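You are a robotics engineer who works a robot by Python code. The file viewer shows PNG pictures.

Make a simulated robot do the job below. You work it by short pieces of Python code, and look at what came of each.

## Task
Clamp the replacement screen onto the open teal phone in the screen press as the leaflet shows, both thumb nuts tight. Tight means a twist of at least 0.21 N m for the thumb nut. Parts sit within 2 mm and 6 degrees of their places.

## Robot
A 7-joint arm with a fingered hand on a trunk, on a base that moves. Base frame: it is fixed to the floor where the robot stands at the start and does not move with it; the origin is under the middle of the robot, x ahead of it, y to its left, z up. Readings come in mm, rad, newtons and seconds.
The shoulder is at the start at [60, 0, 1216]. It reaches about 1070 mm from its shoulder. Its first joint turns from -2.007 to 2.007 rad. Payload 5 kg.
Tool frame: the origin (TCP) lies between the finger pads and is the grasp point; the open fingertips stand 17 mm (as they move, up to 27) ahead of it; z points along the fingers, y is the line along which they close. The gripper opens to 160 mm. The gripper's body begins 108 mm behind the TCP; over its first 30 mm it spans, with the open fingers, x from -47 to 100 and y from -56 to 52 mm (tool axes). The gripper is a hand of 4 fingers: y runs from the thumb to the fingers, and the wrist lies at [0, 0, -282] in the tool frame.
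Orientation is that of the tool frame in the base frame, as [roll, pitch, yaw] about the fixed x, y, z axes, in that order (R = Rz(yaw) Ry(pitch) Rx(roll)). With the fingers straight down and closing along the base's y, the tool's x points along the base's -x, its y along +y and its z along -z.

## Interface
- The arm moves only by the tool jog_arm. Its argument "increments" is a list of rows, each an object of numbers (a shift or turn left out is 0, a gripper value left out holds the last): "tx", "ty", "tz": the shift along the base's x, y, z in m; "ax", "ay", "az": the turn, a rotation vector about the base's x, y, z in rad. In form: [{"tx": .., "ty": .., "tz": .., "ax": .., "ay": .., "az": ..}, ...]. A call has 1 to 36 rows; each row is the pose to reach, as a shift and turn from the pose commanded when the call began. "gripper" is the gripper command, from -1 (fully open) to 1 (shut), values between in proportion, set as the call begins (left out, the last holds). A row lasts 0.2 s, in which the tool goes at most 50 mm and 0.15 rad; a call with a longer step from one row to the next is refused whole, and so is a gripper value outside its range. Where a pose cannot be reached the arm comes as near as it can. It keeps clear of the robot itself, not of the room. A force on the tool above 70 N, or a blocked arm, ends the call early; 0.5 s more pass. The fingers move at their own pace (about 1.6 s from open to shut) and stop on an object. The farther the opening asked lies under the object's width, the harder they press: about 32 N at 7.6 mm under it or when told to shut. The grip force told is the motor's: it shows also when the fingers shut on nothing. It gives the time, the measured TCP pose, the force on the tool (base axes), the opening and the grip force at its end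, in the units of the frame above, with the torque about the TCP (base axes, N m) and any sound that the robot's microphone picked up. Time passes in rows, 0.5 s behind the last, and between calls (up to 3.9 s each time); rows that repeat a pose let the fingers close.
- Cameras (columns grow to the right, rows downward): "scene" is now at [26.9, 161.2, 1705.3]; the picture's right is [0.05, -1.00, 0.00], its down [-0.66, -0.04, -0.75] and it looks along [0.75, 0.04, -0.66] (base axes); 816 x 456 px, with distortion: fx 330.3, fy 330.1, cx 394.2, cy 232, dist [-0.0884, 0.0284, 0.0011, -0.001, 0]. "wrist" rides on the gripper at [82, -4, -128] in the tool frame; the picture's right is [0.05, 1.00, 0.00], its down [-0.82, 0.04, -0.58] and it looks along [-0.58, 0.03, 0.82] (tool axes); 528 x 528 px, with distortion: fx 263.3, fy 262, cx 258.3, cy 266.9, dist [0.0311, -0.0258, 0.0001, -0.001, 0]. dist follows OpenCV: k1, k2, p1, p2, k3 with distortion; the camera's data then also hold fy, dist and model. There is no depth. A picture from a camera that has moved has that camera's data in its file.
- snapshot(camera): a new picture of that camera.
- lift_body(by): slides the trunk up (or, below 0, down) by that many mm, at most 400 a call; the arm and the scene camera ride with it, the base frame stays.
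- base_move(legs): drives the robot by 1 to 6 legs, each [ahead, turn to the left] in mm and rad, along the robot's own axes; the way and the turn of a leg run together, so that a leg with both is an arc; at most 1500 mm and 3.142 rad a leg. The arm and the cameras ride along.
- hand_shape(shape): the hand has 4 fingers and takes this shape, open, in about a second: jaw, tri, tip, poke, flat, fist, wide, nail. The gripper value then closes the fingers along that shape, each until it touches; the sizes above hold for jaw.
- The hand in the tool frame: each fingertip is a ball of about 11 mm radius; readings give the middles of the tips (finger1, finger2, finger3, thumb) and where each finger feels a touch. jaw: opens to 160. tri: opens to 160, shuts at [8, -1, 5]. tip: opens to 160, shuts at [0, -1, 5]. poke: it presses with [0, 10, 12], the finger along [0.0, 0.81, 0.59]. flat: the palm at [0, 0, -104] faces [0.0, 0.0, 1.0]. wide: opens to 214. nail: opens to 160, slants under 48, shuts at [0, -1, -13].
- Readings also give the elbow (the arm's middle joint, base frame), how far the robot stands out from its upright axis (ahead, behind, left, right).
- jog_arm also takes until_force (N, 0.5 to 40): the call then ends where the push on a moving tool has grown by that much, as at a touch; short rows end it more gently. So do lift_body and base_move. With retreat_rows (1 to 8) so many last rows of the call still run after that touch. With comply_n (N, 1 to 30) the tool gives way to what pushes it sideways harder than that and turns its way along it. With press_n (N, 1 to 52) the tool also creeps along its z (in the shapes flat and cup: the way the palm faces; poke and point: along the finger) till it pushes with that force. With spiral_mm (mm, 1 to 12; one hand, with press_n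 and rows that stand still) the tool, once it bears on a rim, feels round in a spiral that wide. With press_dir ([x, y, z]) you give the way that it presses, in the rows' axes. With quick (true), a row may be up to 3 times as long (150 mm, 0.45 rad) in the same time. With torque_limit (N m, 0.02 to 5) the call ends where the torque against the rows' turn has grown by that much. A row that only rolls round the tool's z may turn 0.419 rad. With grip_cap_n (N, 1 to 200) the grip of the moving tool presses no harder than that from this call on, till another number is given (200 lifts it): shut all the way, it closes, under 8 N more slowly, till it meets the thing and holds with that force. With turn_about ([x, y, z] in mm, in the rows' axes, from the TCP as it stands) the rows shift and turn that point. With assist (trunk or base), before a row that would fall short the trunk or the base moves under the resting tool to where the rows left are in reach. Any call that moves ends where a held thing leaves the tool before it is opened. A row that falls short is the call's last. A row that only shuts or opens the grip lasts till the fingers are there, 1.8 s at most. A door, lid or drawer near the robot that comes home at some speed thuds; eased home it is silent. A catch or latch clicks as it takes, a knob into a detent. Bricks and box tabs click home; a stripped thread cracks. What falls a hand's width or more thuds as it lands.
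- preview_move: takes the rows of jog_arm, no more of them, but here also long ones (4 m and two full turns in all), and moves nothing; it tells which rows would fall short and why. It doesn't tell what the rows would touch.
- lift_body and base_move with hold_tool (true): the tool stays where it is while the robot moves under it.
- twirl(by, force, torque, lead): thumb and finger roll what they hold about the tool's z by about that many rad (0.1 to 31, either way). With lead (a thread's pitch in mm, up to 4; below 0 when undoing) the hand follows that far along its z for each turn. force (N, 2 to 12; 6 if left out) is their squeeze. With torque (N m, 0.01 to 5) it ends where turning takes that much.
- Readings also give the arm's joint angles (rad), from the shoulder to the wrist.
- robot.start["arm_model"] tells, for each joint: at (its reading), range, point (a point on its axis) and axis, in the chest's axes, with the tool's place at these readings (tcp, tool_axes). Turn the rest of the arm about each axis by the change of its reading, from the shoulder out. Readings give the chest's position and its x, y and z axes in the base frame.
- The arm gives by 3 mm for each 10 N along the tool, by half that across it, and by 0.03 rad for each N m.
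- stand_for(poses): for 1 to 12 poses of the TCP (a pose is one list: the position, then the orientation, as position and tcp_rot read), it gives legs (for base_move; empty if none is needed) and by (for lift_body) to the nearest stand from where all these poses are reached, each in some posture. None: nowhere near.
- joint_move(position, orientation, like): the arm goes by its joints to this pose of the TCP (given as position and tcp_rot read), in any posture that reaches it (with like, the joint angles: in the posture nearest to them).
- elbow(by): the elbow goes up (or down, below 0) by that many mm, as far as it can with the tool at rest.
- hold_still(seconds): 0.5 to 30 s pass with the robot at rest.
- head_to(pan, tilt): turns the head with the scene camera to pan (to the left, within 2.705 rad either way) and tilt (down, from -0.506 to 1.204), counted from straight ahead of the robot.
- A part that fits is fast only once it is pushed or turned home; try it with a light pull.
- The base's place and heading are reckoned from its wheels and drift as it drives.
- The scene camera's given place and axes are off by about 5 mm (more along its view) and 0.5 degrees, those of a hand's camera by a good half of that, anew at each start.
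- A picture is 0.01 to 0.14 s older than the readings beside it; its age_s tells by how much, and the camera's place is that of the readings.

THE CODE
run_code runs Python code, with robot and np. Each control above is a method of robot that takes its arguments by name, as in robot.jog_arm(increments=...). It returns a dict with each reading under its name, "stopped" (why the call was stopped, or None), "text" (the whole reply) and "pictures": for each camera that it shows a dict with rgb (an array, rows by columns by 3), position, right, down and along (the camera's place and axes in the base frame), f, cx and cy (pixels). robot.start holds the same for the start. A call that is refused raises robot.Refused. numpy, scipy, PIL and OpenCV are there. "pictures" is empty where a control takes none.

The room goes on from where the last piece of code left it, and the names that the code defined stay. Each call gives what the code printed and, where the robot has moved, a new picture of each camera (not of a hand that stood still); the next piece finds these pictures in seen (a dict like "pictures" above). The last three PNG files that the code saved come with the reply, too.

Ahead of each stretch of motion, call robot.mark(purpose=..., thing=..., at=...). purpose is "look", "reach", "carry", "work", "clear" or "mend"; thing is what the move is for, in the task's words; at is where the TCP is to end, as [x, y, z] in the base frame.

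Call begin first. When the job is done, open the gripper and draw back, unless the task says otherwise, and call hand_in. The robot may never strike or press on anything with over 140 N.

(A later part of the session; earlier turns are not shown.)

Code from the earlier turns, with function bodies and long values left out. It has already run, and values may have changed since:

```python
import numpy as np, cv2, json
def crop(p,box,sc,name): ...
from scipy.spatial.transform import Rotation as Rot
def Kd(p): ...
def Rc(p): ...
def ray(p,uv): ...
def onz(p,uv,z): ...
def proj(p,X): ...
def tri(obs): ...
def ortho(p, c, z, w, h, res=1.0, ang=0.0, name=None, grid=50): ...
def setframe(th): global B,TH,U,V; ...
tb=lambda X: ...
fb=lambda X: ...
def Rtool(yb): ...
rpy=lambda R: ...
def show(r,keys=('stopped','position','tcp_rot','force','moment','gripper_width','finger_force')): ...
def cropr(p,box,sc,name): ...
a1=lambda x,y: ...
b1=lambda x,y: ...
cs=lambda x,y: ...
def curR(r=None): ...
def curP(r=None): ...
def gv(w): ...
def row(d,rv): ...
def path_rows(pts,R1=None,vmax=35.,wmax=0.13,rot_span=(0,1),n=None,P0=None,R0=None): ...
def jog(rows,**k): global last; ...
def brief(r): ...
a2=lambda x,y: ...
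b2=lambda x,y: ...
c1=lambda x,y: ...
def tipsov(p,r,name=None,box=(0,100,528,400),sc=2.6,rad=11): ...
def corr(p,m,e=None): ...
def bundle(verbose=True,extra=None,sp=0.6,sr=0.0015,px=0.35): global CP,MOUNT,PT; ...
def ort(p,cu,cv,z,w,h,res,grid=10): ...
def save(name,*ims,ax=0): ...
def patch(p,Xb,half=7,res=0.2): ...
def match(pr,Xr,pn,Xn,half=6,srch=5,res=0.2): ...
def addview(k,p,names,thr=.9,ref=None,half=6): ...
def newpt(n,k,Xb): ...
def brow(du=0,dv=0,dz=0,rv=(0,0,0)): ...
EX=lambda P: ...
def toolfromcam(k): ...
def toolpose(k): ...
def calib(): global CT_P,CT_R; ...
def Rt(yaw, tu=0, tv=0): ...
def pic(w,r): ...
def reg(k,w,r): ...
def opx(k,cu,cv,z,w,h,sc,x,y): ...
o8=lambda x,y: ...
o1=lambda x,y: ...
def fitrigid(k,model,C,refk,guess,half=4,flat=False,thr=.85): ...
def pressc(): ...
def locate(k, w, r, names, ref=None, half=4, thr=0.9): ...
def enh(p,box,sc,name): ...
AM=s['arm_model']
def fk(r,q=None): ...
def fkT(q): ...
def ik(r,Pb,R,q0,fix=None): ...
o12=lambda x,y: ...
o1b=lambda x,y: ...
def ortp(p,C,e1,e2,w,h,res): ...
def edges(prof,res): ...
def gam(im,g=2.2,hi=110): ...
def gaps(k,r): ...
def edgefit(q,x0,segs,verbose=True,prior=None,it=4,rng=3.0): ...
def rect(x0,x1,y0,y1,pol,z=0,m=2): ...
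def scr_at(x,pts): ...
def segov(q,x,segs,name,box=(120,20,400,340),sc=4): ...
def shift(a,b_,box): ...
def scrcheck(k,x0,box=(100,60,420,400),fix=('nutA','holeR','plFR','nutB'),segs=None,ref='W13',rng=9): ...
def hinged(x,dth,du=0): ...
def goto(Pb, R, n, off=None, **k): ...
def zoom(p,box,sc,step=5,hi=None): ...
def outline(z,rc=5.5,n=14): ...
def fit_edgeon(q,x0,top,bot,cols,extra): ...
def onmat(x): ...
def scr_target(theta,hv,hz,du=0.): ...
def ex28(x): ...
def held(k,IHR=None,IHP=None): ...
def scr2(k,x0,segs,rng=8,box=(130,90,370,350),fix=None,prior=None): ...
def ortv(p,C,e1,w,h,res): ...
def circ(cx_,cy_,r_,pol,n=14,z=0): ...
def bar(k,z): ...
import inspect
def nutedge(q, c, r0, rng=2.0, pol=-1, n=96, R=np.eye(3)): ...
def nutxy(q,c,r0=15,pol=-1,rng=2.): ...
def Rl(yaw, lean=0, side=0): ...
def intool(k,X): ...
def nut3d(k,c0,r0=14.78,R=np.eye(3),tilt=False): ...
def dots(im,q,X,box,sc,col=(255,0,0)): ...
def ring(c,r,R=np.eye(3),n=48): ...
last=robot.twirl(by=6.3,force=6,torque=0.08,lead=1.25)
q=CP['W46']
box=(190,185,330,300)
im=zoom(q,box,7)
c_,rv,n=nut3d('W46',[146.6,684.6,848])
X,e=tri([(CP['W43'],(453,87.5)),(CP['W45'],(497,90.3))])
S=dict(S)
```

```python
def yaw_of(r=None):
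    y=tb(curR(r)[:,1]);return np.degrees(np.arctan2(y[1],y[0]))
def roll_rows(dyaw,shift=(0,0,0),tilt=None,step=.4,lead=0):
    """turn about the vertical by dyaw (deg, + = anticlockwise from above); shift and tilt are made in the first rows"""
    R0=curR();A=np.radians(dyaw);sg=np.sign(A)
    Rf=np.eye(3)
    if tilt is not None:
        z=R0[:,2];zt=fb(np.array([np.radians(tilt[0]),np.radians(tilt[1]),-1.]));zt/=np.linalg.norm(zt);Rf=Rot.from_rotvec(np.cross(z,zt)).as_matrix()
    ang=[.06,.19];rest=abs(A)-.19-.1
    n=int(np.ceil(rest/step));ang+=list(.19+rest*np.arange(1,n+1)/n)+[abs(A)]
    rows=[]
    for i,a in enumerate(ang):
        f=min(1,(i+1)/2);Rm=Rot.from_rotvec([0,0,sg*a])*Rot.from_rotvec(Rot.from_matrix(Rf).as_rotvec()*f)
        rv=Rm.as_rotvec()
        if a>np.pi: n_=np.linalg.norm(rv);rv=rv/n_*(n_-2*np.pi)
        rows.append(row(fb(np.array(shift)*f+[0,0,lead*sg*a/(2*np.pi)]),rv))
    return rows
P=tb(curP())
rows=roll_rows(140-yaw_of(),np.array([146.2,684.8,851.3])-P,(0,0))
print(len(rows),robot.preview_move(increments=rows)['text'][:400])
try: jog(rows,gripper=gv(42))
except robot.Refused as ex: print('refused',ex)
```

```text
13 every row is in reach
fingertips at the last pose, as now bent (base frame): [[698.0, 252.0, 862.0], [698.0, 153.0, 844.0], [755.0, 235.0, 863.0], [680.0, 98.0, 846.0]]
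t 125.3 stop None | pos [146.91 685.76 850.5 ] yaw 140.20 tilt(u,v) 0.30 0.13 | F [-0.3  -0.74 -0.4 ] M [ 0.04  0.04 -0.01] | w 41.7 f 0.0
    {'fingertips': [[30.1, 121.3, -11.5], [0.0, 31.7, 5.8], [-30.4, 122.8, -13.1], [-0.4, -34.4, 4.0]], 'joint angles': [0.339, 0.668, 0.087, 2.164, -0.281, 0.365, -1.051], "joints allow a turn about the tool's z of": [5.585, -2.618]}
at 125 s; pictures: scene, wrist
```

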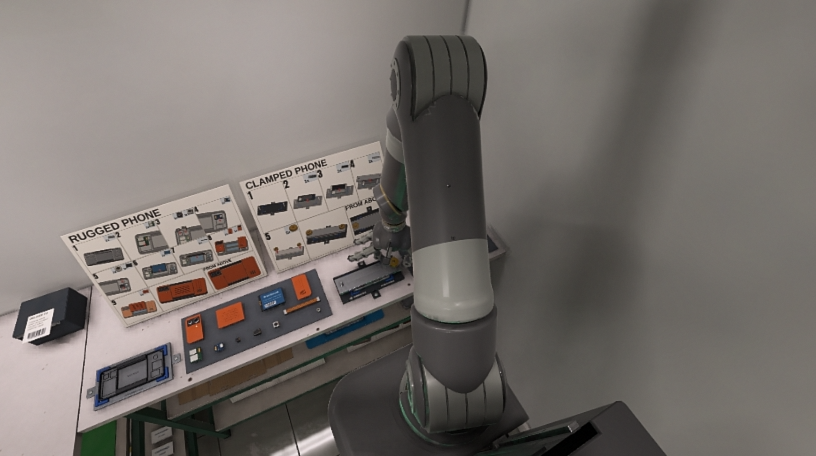

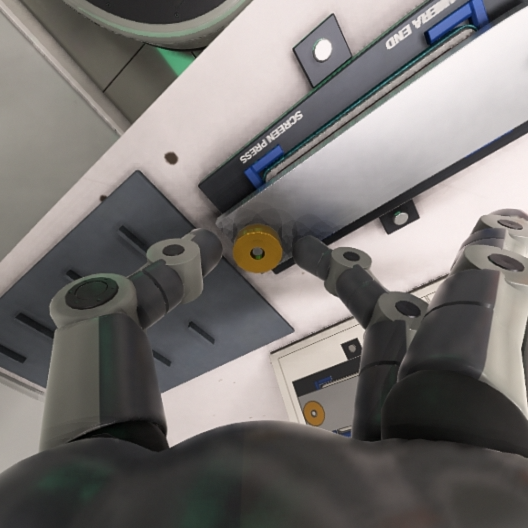

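```python
locate('W47',seen['wrist'],last,['prFR','prBR','stain','boltF','matBL','matFL','ptxt'],None,thr=.85)
q=CP['W47']
c_,rv,n=nut3d('W47',[146.6,684.6,847.5]);print(c_,n,intool('W47',c_))
def onaxis(q,c,S):
    # slide c along its ray to the stud's axis
    o=tb(q['position']);d=c-o;t=((S[:2]-o[:2])@d[:2])/(d[:2]@d[:2]);return o+t*d
print('on axis',onaxis(q,c_,PT['studR']))
box=(205,200,310,290);im=zoom(q,box,10)
dots(im,q,ring(PT['studR'],3),box,10,(0,255,0));dots(im,q,ring(c_,4.2),box,10);dots(im,q,ring(c_,14.8,n=90),box,10)
save('a.png',im)
save('b.png',zoom(q,(230,0,528,220),4,20))
```

```text
W47 ['prFR', 'prBR', 'stain', 'matBL', 'matFL', 'ptxt'] shift [ 0.63 -0.81  0.96] rms 1.24 TCP [147.33 684.93 851.47] read [146.91 685.76 850.5 ]
[147.32 684.37 848.77] 84 [ 0.45 -0.33  2.7 ]
on axis [147.12 684.11 849.29]
at 125 s; pictures: a.png, b.png
```

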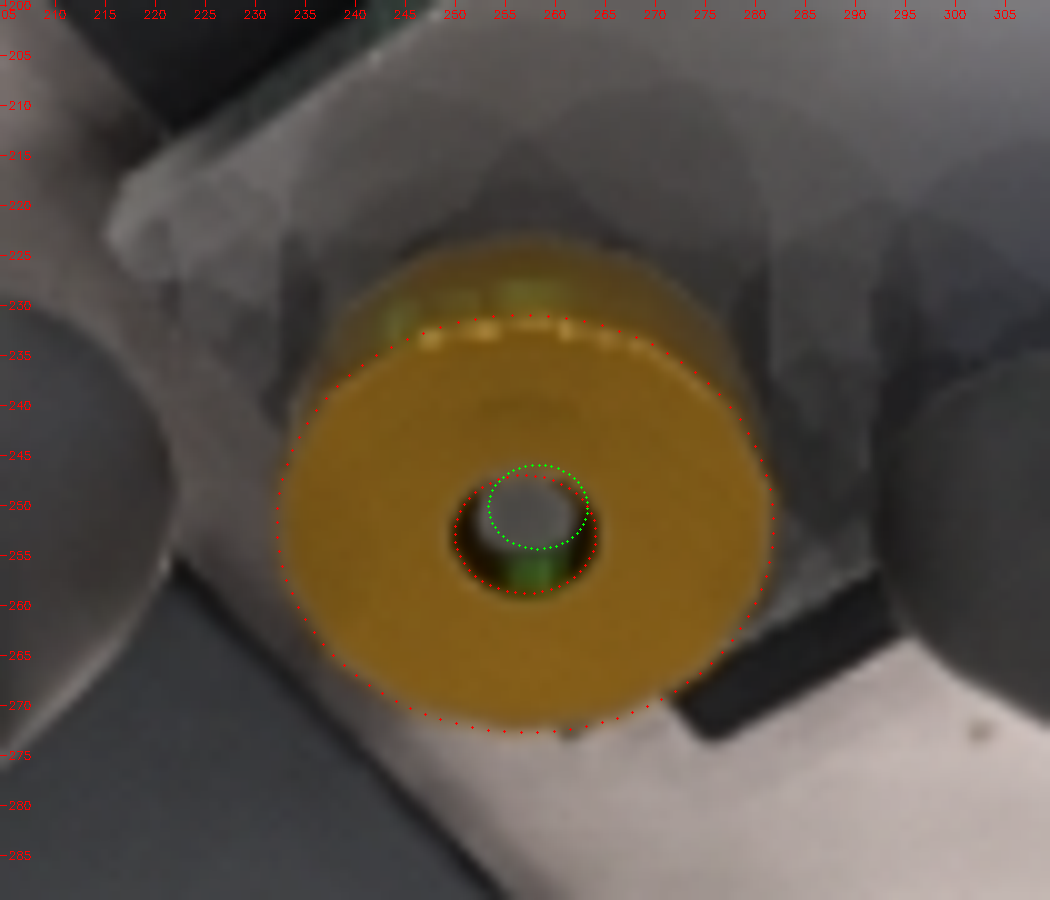

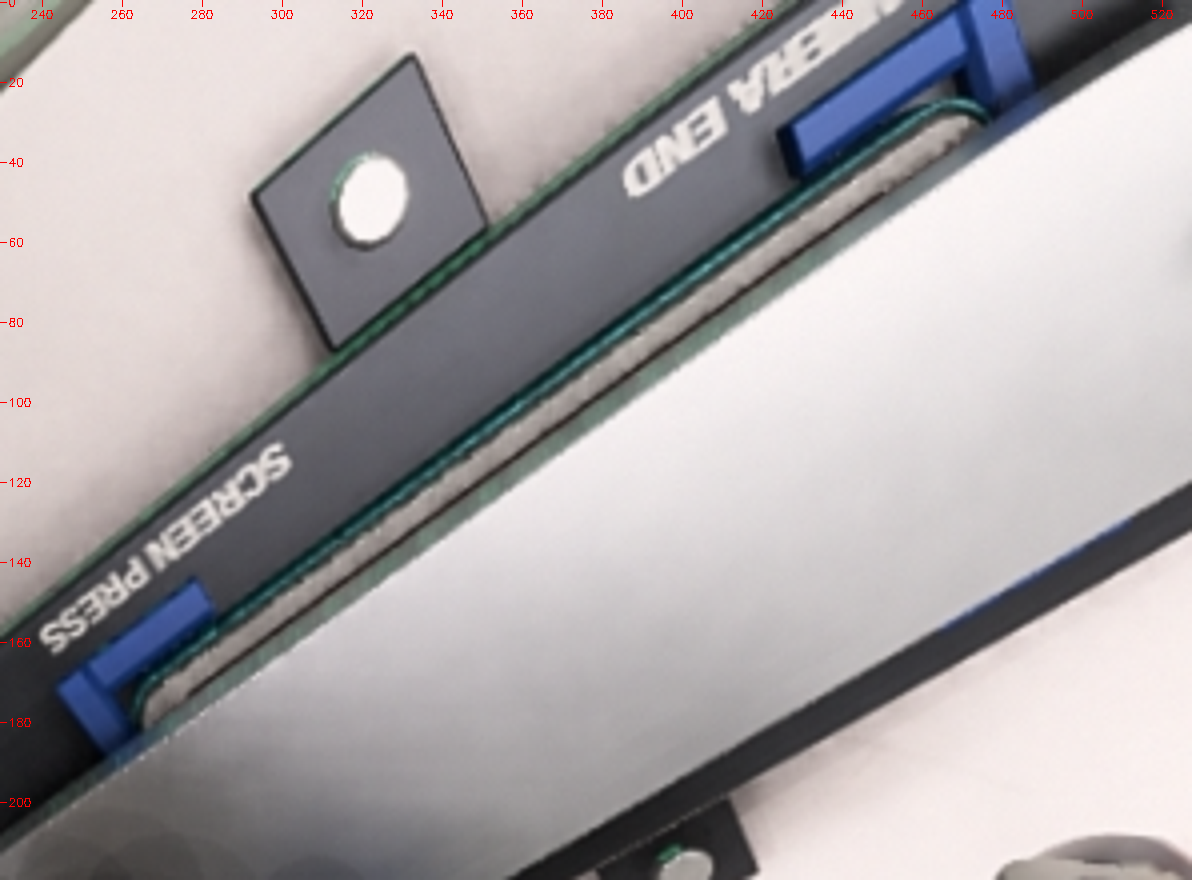

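```python
def stroke(dyaw,lim,cap=12,step=.3,lead=1.5):
    A=np.radians(dyaw);ang=[0,.06,.19];rest=A-.19-.1;n=int(np.ceil(rest/step));ang+=list(.19+rest*np.arange(1,n+1)/n)+[A]
    z=curR()[:,2]
    for ld in (lead,0):
        rows=[row(z*ld*a/(2*np.pi),z*a) for a in ang]
        try: return jog(rows,gripper=gv(10),grip_cap_n=cap,torque_limit=lim)
        except robot.Refused as ex: print('refused',ex)
jog([brow()],gripper=gv(10),grip_cap_n=12)
stroke(190,.08)
```

```text
t 126.6 stop None | pos [145.49 684.94 851.3 ] yaw 139.98 tilt(u,v) 0.23 -0.04 | F [ 0.29 -0.88  0.  ] M [ 0.02 -0.01  0.02] | w 24.8 f 11.8
    {'mean force': [-0.15, -0.08, -0.13], 'fingertips': [[30.5, 109.1, -2.1], [0.0, 22.6, 5.9], [-29.7, 107.9, -0.9], [0.3, -24.0, 3.8]], 'touch': [None, [1.7, 14.2, 5.8], None, [-1.4, -14.1, 4.8]], 'joint angles': [0.339, 0.67, 0.086, 2.164, -0.278, 0.363, -1.047], "joints allow a turn about the tool's z of": [5.585, -2.618]}
t 130.0 stop None | pos [145.65 685.85 848.8 ] yaw -50.19 tilt(u,v) 0.21 -0.25 | F [ 0.66 -2.33  0.3 ] M [-0.05 -0.02  0.04] | w 25.0 f 12.2
    {'fingertips': [[30.1, 95.5, 3.6], [-0.4, 22.4, 6.9], [-29.7, 96.1, 3.6], [0.1, -22.2, 2.7]], 'touch': [None, [0.8, 15.0, 5.8], None, [-1.2, -11.7, 4.0]], 'joint angles': [-0.321, 0.808, -0.649, 2.157, 0.867, 0.614, 1.175], "joints allow a turn about the tool's z of": [2.269, -5.934]}
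at 130 s; pictures: scene, wrist
```

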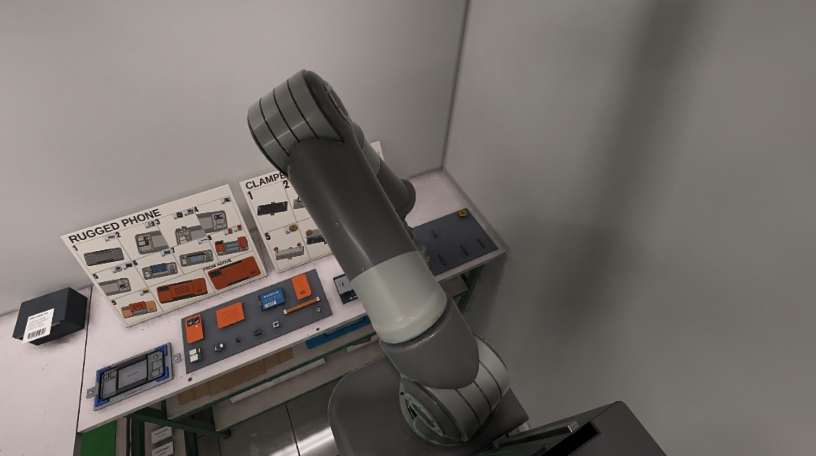

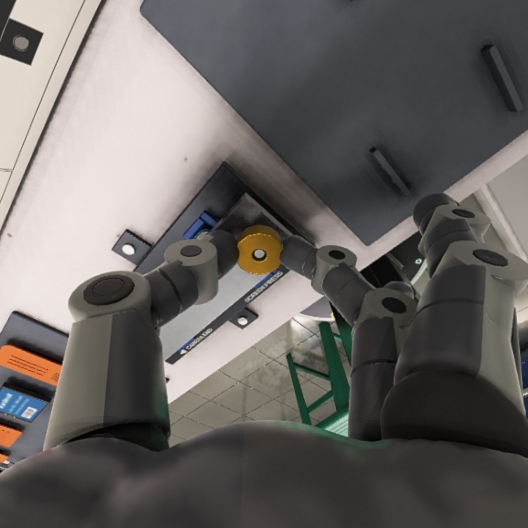

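```python
def depth_in_hole(k,c0,show=None):
    q=CP[k];c_,rv,n=nut3d(k,c0)
    h,r2,_=nutxy(q,c_,4.2,1,1.2)
    G=cv2.cvtColor(q['rgb'],cv2.COLOR_RGB2GRAY).astype('f4');B=q['rgb'][...,2].astype('f4')
    o=tb(q['position']);d=h-o;d[2]=0;d/=np.linalg.norm(d)
    # far half of the stud tip's rim, in the blue channel
    best=[]
    for dz in np.arange(-6,3,.05):
        a=np.radians(np.linspace(-60,60,25));D=np.array([Rot.from_rotvec([0,0,x_]).apply(d) for x_ in a])
        v=[cv2.remap(B,*[proj(q,fb(h+[0,0,dz]+D*r_)).astype('f4')[None,:,j] for j in (0,1)],cv2.INTER_CUBIC).mean() for r_ in (2.7,3.3)]
        best.append((v[0]-v[1],dz))
    dz=max(best)[1]
    print(k,'nut',c_.round(2),'tool',intool(k,c_).round(2),'hole',h.round(2),round(r2,2),'tip - top %.2f'%dz)
    if show:
        uv=proj(q,fb(c_))[0].astype(int);box=(uv[0]-35,uv[1]-35,uv[0]+35,uv[1]+30);im=zoom(q,box,9)
        dots(im,q,ring(h+[0,0,dz],3),box,9,(0,255,0));dots(im,q,ring(h,4.2),box,9);return im
reg('W48',seen['wrist'],last)
ims=[depth_in_hole('W45',[147.3,684.6,849.5],1),depth_in_hole('W47',[147.3,684.4,848.8],1),depth_in_hole('W48',toolpose('W48')[0]-[0,0,2.5],1)]
save('a.png',*ims,ax=1)
```

```text
W45 nut [147.57 684.64 849.12] tool [-0.83 -0.54  4.74] hole [147.63 684.64 849.12] 4.29 tip - top -3.75
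W47 nut [147.33 684.39 848.73] tool [ 0.42 -0.34  2.74] hole [147.34 684.41 848.73] 4.34 tip - top -2.65
W48 nut [145.07 683.63 844.59] tool [-1.65  1.1   4.5 ] hole [144.96 683.89 844.59] 4.45 tip - top -1.05
at 130 s; pictures: a.png
```

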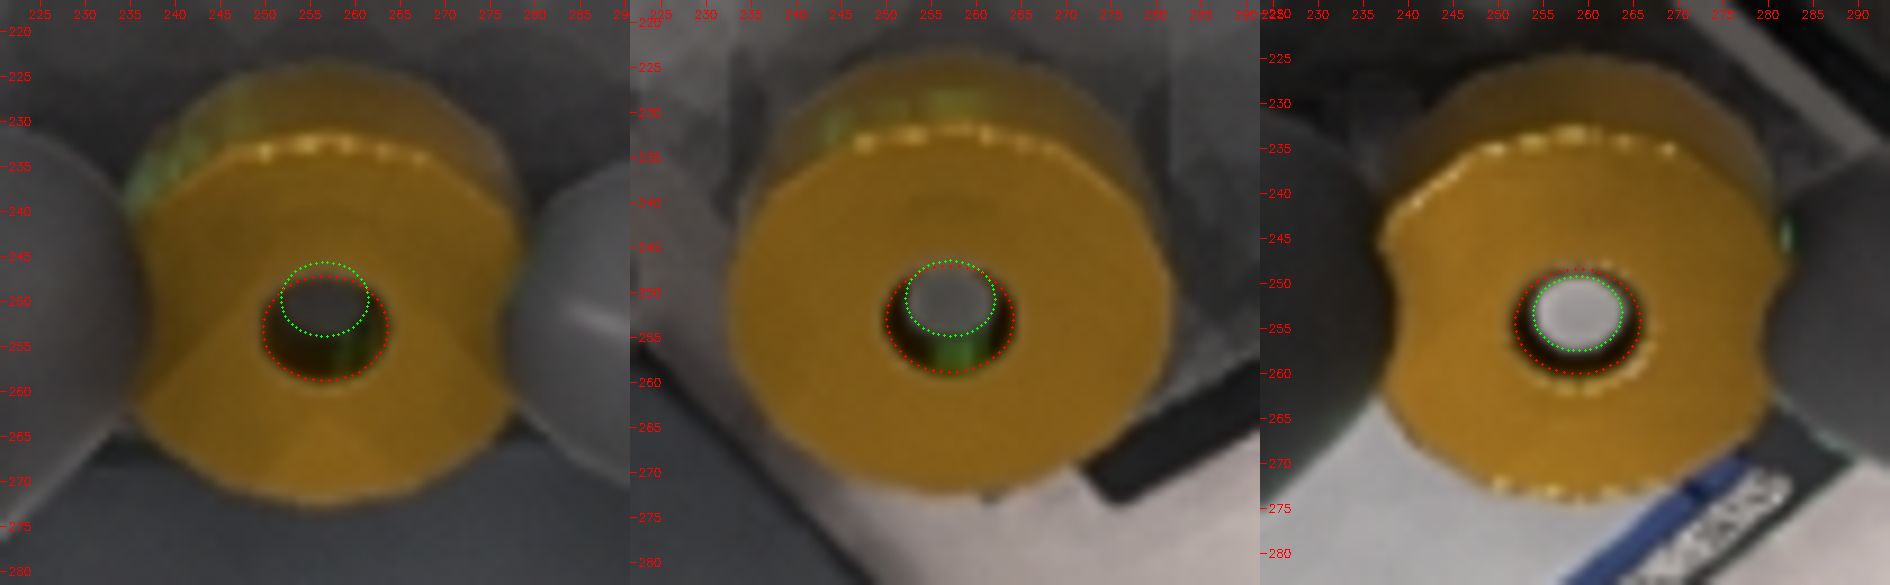

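```python
jog([brow()],gripper=gv(40))
rows=roll_rows(200-yaw_of(),np.array([.2,-.3,-.9]),None)
jog(rows)
```

```text
t 131.4 stop None | pos [145.41 686.06 848.7 ] yaw -49.79 tilt(u,v) 0.29 -0.25 | F [-0.54  0.01  0.3 ] M [-0.02  0.01  0.  ] | w 40.8 f 0.0
    {'mean force': [-0.47, -0.58, 0.02], 'fingertips': [[29.0, 124.4, -14.4], [0.2, 30.7, 4.8], [-30.1, 118.6, -10.2], [-0.2, -32.3, 3.8]], 'joint angles': [-0.321, 0.808, -0.648, 2.157, 0.866, 0.614, 1.171], "joints allow a turn about the tool's z of": [2.269, -5.934]}
t 134.6 stop None | pos [145.78 685.9  848.8 ] yaw -159.74 tilt(u,v) -0.15 -0.36 | F [-0.11  0.26 -0.6 ] M [-0.01 -0.02  0.  ] | w 39.7 f 0.2
    {'fingertips': [[29.0, 124.4, -14.4], [0.2, 30.7, 4.8], [-29.9, 123.4, -12.8], [0.5, -32.8, 3.6]], 'joint angles': [0.539, 0.7, 0.309, 2.157, -0.684, 0.428, -1.777], "joints allow a turn about the tool's z of": [6.283, -1.571]}
at 135 s; pictures: scene, wrist
```

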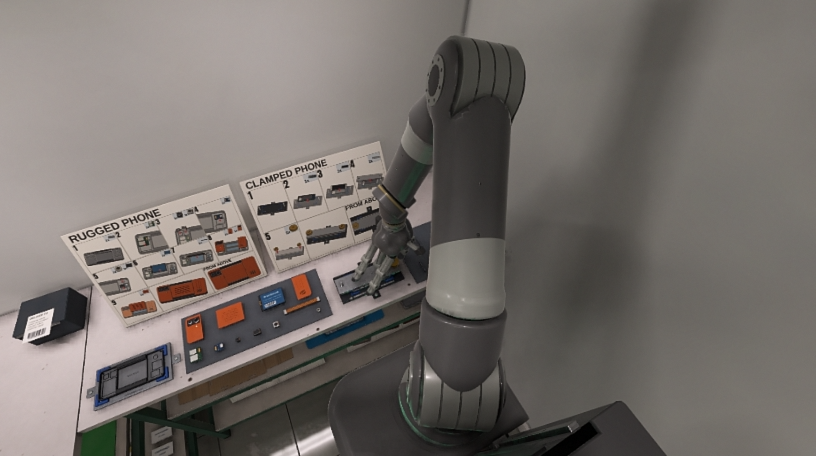

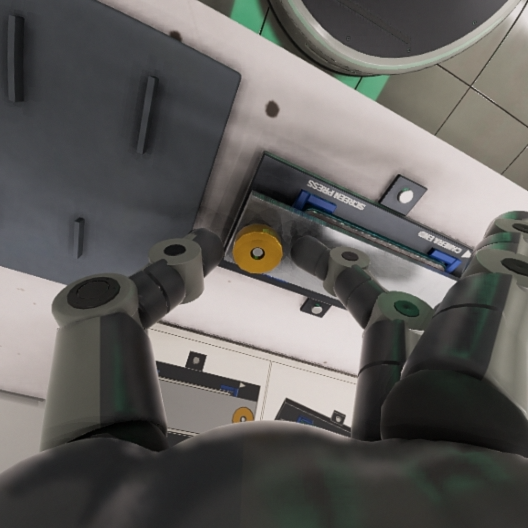

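```python
locate('W49',seen['wrist'],last,['prFR','prBR','stain','arrow','ptxt','matFL'],None,thr=.85)
im=depth_in_hole('W49',toolpose('W49')[0]-[0,0,3],1)
save('a.png',im)
q=CP['W49'];box=(205,140,365,300);im=zoom(q,box,6,10)
for n in ('prFR','prBR','studR'): dots(im,q,ring(PT[n],1,n=12),box,6)
xb=np.r_[63.4,685.7,829.6,0,0,-.0101]
for z_ in (0,-8):
    dots(im,q,scr_at(xb,[[u_,-25,z_] for u_ in np.arange(20,99.1,2)]+[[99,v_,z_] for v_ in np.arange(-25,25.1,2)]),box,6,(0,255,0))
save('b.png',im)
```

```text
W49 ['prFR', 'stain', 'arrow', 'ptxt', 'matFL'] shift [ 0.52 -0.26  0.25] rms 0.75 TCP [146.12 685.49 849.2 ] read [145.78 685.9  848.8 ]
W49 nut [146.62 684.96 847.04] tool [ 0.66 -0.3   2.16] hole [146.69 684.83 847.04] 4.33 tip - top -1.50
at 135 s; pictures: a.png, b.png
```

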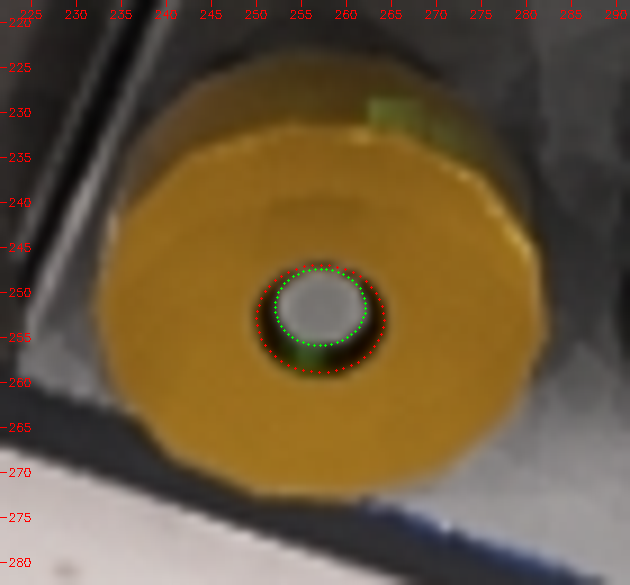

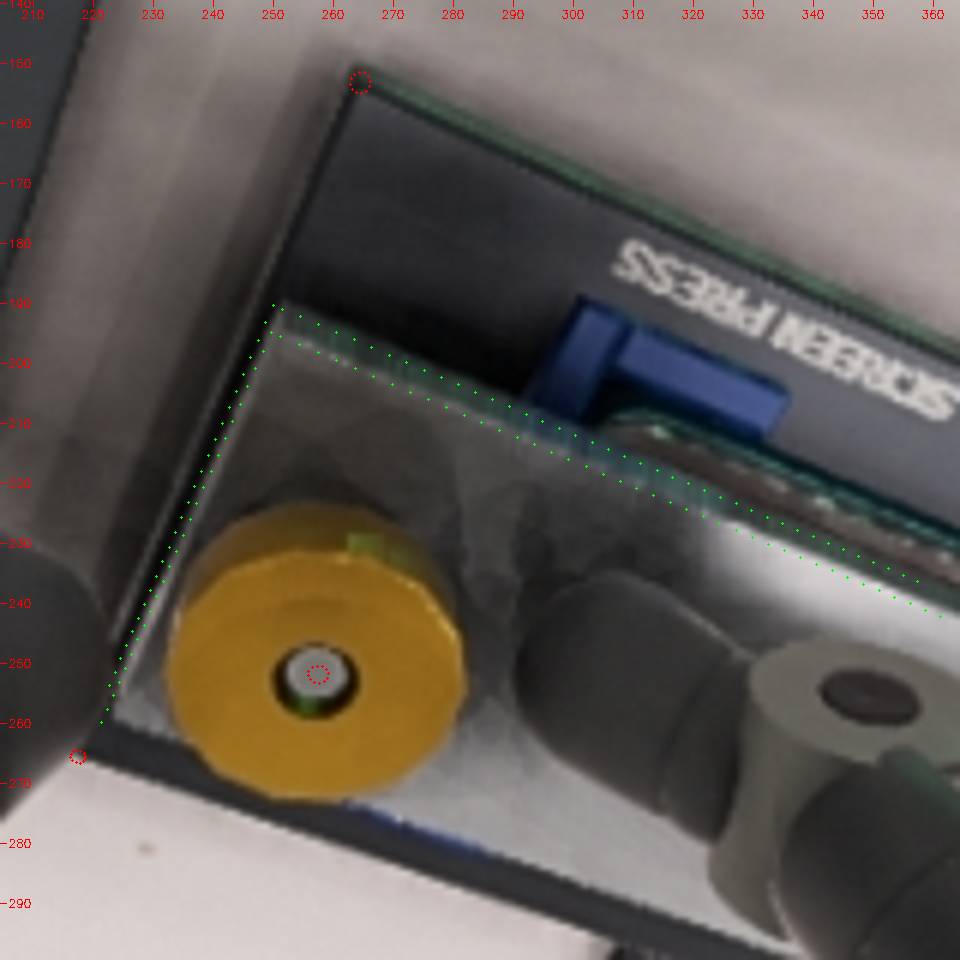

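```python
jog([brow()],gripper=gv(10),grip_cap_n=14)
stroke(250,.08,cap=14,step=.25,lead=0)
```

```text
t 136.6 stop None | pos [145.89 685.64 848.3 ] yaw -160.20 tilt(u,v) -0.15 -0.36 | F [ 0.86 -0.79 -0.4 ] M [0.   0.   0.02] | w 25.2 f 14.1
    {'mean force': [0.31, -0.59, 0.11], 'fingertips': [[30.1, 102.7, 0.7], [0.0, 21.6, 5.8], [-29.8, 103.6, 1.3], [-0.1, -24.7, 4.0]], 'touch': [None, [-2.4, 13.8, 5.9], None, [1.9, -15.5, 3.9]], 'joint angles': [0.539, 0.702, 0.309, 2.157, -0.681, 0.426, -1.775], "joints allow a turn about the tool's z of": [6.283, -1.571]}
t 141.3 stop None | pos [144.39 684.64 848.5 ] yaw -50.07 tilt(u,v) -0.48 -0.59 | F [-0.11 -2.12  0.1 ] M [0.05 0.06 0.07] | w 24.4 f 14.1
    {'fingertips': [[30.4, 100.8, 3.3], [0.0, 21.6, 5.8], [-29.8, 103.6, 1.3], [-0.1, -24.0, 4.4]], 'touch': [None, [-1.1, 14.6, 6.6], None, [2.9, -17.9, 8.6]], 'joint angles': [-0.298, 0.803, -0.634, 2.154, 0.848, 0.62, 1.18], "joints allow a turn about the tool's z of": [2.269, -5.934]}
at 141 s; pictures: scene, wrist
```

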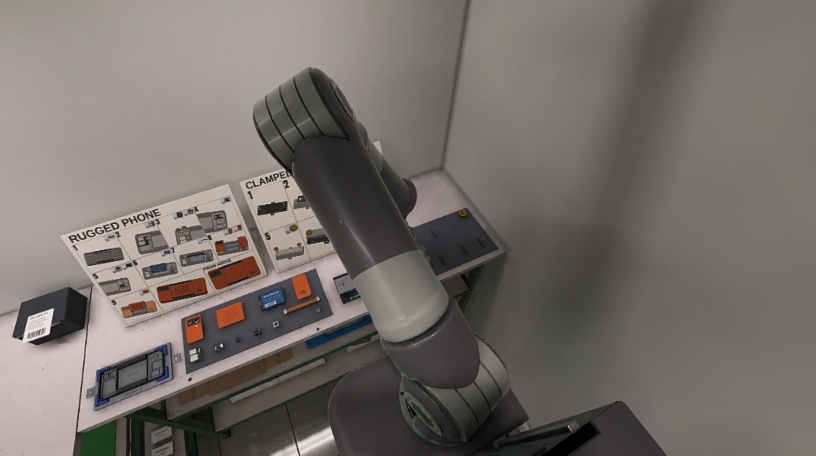

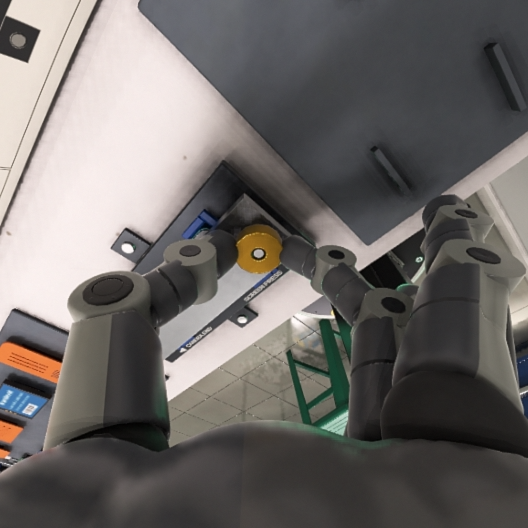

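```python
reg('W50',seen['wrist'],last)
ims=[depth_in_hole('W48',toolpose('W48')[0]-[0,0,2.5],1),depth_in_hole('W50',toolpose('W50')[0]-[0,0,3.5],1)]
save('a.png',*ims,ax=1)
save('b.png',zoom(CP['W48'],(155,280,275,375),6,10),zoom(CP['W50'],(155,280,275,375),6,10),ax=1)
save('c.png',zoom(CP['W48'],(180,150,300,245),6,10),zoom(CP['W50'],(180,150,300,245),6,10),ax=1)
```

```text
W48 nut [145.07 683.63 844.59] tool [-1.65  1.1   4.5 ] hole [144.96 683.89 844.59] 4.45 tip - top -1.05
W50 nut [144.17 683.06 843.81] tool [-1.33  0.58  5.  ] hole [143.94 683.18 843.81] 4.47 tip - top -0.35
at 141 s; pictures: a.png, b.png, c.png
```

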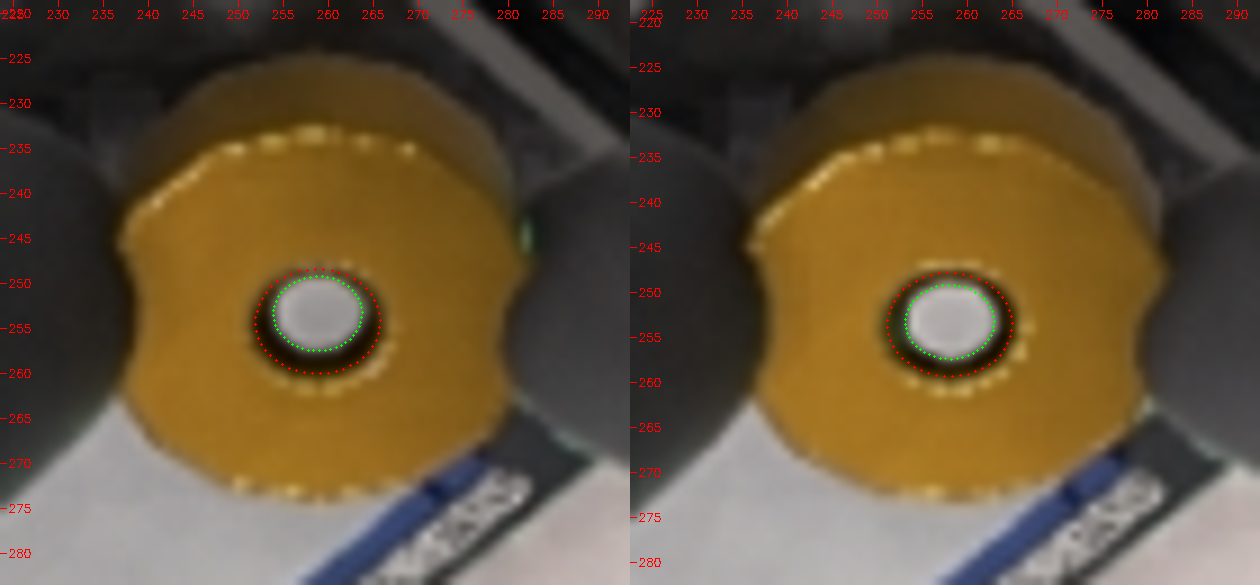

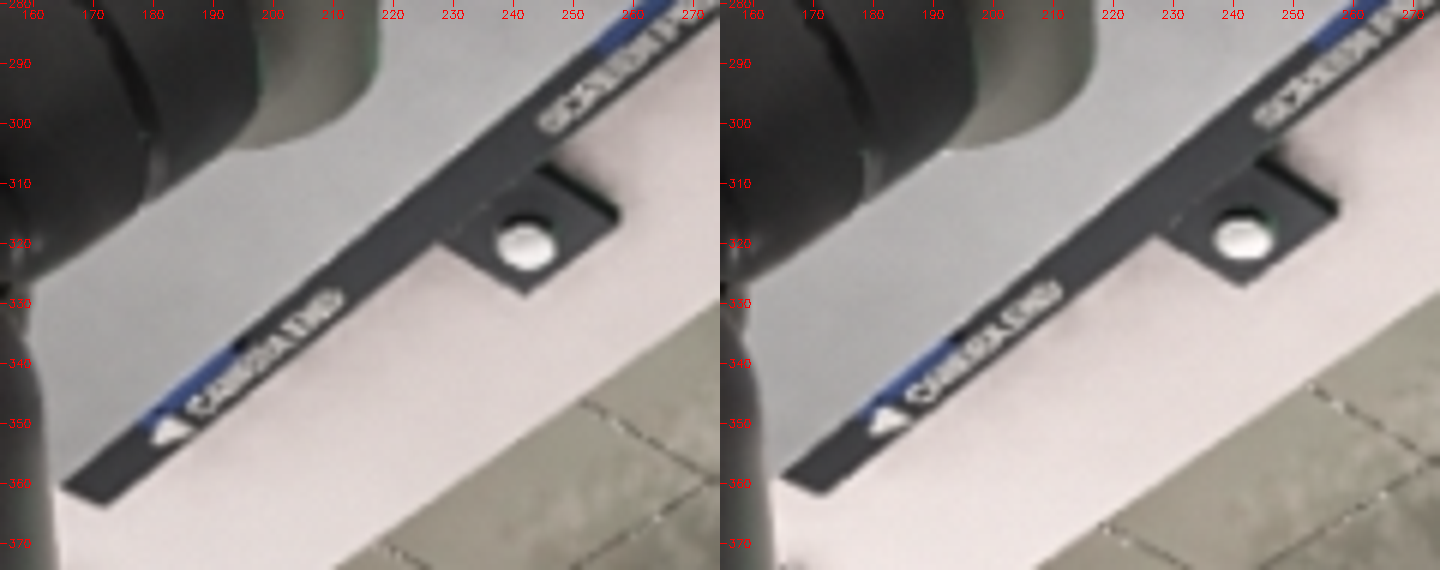

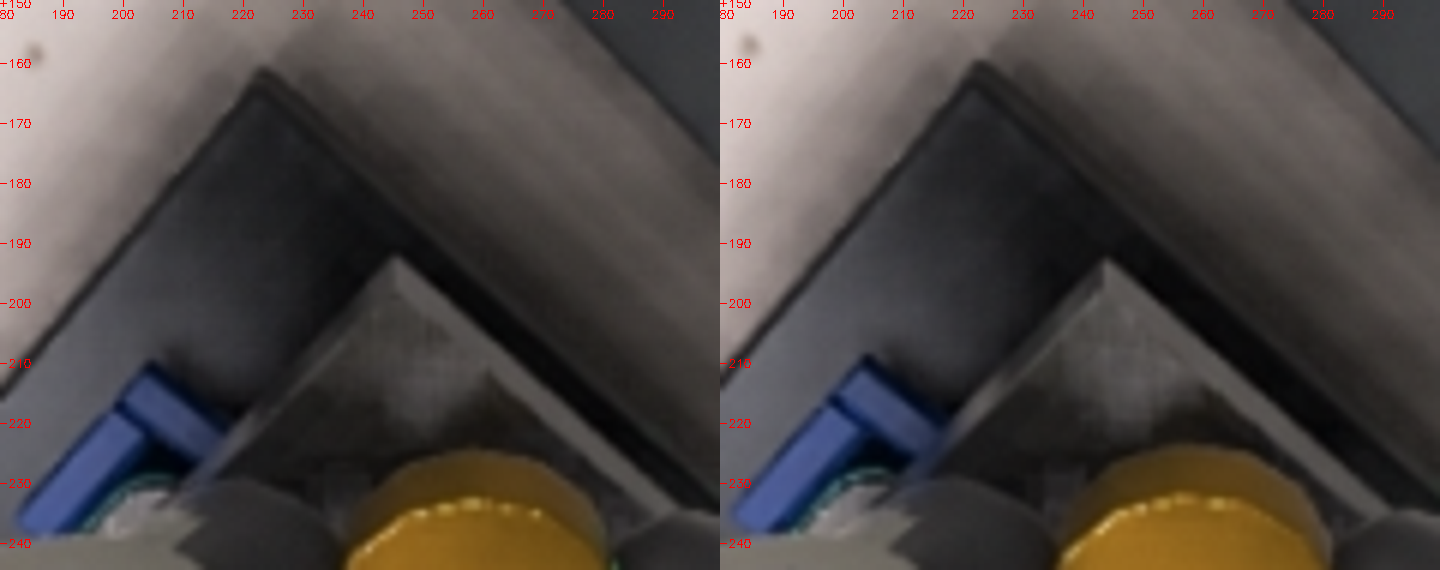

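```python
def rewind(dyaw,Pend,lean,rise=1.5,step=.4):
    """open hand: rise a little, roll back anticlockwise by dyaw (deg), end at Pend with that lean toward the fingers"""
    R0=curR();P0=tb(curP());z=R0[:,2];A=np.radians(dyaw);y1=yaw_of()+dyaw
    n=int(np.ceil((A-.19-.24)/step));ang=[.06,.19]+list(.19+(A-.43)*np.arange(1,n+1)/n)
    rows=[row([0,0,rise*min(1,(i+1)/2)],-z*a) for i,a in enumerate(ang)]
    Rend=Rl(y1,lean);Rr=Rot.from_rotvec(-z*A).as_matrix()@R0;cv_=Rot.from_matrix(Rend@Rr.T).as_rotvec()
    for a,f in ((A-.11,.35),(A-.03,.75),(A,1)):
        rv=(Rot.from_rotvec(cv_*f)*Rot.from_rotvec(-z*a)).as_rotvec()
        if a>np.pi: n_=np.linalg.norm(rv);rv=rv/n_*(n_-2*np.pi)
        rows.append(row(fb((np.array(Pend)-P0)*f+np.array([0,0,rise])*(1-f)),rv))
    return rows
jog([brow()],gripper=gv(40))
rows=rewind(220-yaw_of(),[145.8,685.3,847.9],3.)
print(robot.preview_move(increments=rows)['text'][:200])
jog(rows)
```

```text
t 143.5 stop None | pos [144.69 684.84 848.6 ] yaw -50.01 tilt(u,v) -0.48 -0.59 | F [-1.06  0.33  1.5 ] M [0.07 0.05 0.01] | w 39.6 f 0.0
    {'mean force': [-0.1, 0.06, 0.25], 'fingertips': [[30.7, 124.9, -15.4], [0.3, 29.5, 5.5], [-30.3, 124.6, -15.5], [-0.4, -33.2, 4.3]], 'touch': [None, None, None, [-5.4, -36.1, 18.1]], 'joint angles': [-0.298, 0.803, -0.634, 2.152, 0.846, 0.621, 1.178], "joints allow a turn about the tool's z of": [2.269, -5.934]}
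every row is in reach
fingertips at the last pose, as now bent (base frame): [[567.0, 157.0, 870.0], [663.0, 139.0, 844.0], [595.0, 210.0, 869.0], [719.0, 110.0, 842.0]]
t 147.0 stop None | pos [148.28 685.41 847.3 ] yaw -140.15 tilt(u,v) -2.19 -1.98 | F [-0.7 -0.9  0.7] M [ 0.    0.03 -0.01] | w 40.0 f 0.0
    {'fingertips': [[30.7, 124.9, -15.4], [0.3, 29.5, 5.5], [-30.3, 124.6, -15.5], [-0.5, -32.0, 3.7]], 'joint angles': [0.66, 0.744, 0.421, 2.121, -0.754, 0.518, -2.143], "joints allow a turn about the tool's z of": [6.283, -1.047]}
at 147 s; pictures: scene, wrist
```

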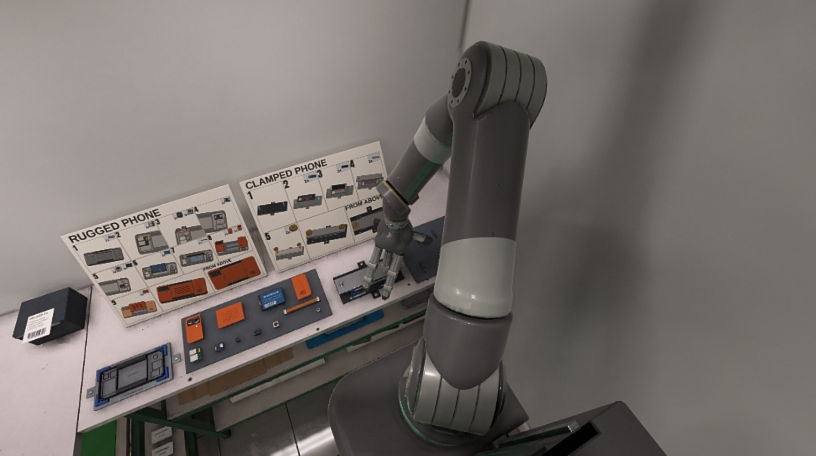

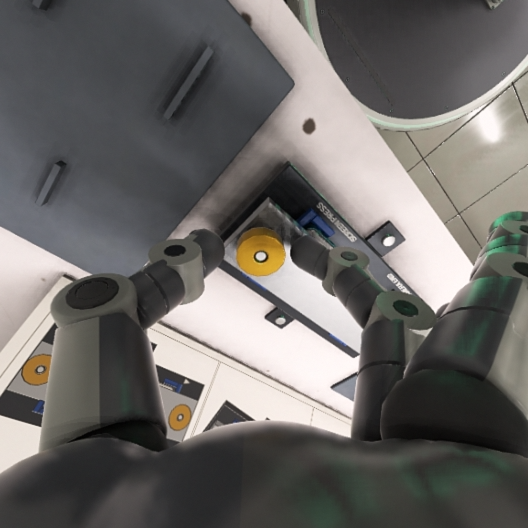

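```python
locate('W51',seen['wrist'],last,['prFR','prBR','stain','arrow','ptxt'],None,thr=.85)
im=depth_in_hole('W51',toolpose('W51')[0]-[1.5,0,1.5],1)
save('a.png',im)
```

```text
W51 ['prFR', 'prBR', 'stain', 'ptxt'] shift [ 0.55 -0.34 -0.37] rms 1.78 TCP [148.31 684.77 847.03] read [148.28 685.41 847.3 ]
W51 nut [144.52 686.01 841.46] tool [-3.39  1.82  5.67] hole [144.22 686.14 841.46] 4.5 tip - top -0.10
at 147 s; pictures: a.png
```

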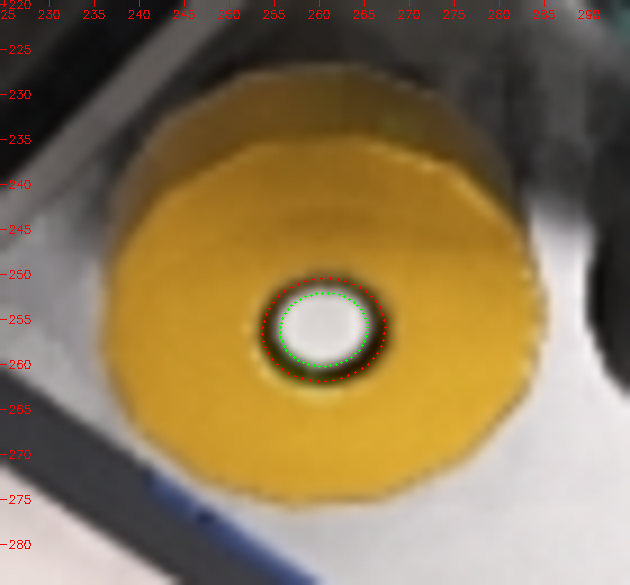

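```python
jog([brow(-2.3,-1.1,0),brow(-2.3,-1.1,0)],gripper=gv(10),grip_cap_n=24)
def slowturn(deg,lim,step=.05,**k):
    A=np.radians(deg);n=int(np.ceil(A/step))
    return jog([row([0,0,0],[0,0,-A*(i+1)/n]) for i in range(n)],torque_limit=lim,**k)
slowturn(85,.12,.07)
```

```text
t 147.9 stop None | pos [145.16 685.72 848.4 ] yaw -140.27 tilt(u,v) -2.13 -2.07 | F [ 1.57 -0.65  0.8 ] M [ 0.01 -0.03  0.02] | w 22.7 f 24.0
    {'fingertips': [[29.7, 120.8, -11.9], [0.8, 21.0, 5.9], [-30.0, 120.8, -12.1], [0.3, -24.5, 4.1]], 'touch': [None, [-0.9, 14.3, 5.7], None, [1.4, -15.3, 4.6]], 'joint angles': [0.653, 0.742, 0.419, 2.124, -0.754, 0.515, -2.135], "joints allow a turn about the tool's z of": [6.283, -1.047]}
t 153.0 stop stopped in row 22: the torque grew by the amount asked; the commanded pose is now the measured one | pos [147.3  685.92 847.3 ] yaw 136.43 tilt(u,v) -2.14 2.20 | F [ 0.09 -0.04  0.6 ] M [-0.04 -0.06  0.1 ] | w 22.9 f 24.1
    {'fingertips': [[30.0, 95.3, 4.2], [0.8, 21.0, 5.9], [-29.9, 93.9, 4.3], [-0.4, -23.1, 3.5]], 'touch': [None, [-0.5, 13.4, 7.2], None, [3.4, -18.1, 7.7]], 'joint angles': [0.421, 0.674, 0.138, 2.182, -0.22, 0.311, -1.054], "joints allow a turn about the tool's z of": [5.585, -2.618], 'stopped in row 22': 'the torque grew by the amount asked; the commanded pose is now the measured one'}
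at 153 s; pictures: scene, wrist
```

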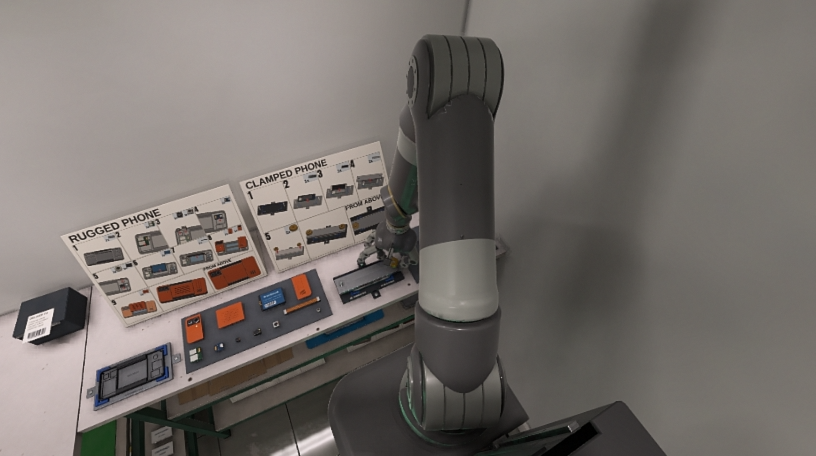

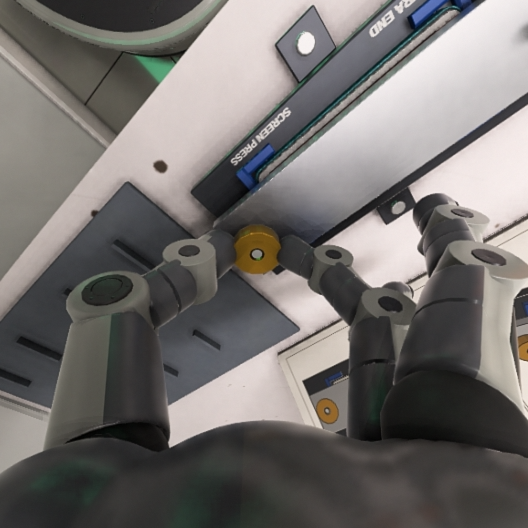

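```python
locate('W52',seen['wrist'],last,['prFR','stain','ptxt','ptxt2'],None,thr=.85)
im=depth_in_hole('W52',toolpose('W52')[0]-[0,0,2.5],1)
save('a.png',im)
def stack(k):
    return ortv(CP[k],0,0,0) if 0 else None
save('b.png',ort(CP['W47'],75,665,829.6,200,70,.14),ort(CP['W52'],75,665,829.6,200,70,.14))
```

```text
W52 ['prFR', 'stain'] shift [ 0.33 -0.28  0.07] rms 2.31 TCP [147.45 685.75 847.62] read [147.3  685.92 847.3 ]
W52 nut [147.93 685.9  844.  ] tool [-0.43 -0.43  3.6 ] hole [148.3  686.12 844.  ] 4.38 tip - top -0.25
at 153 s; pictures: a.png, b.png
```

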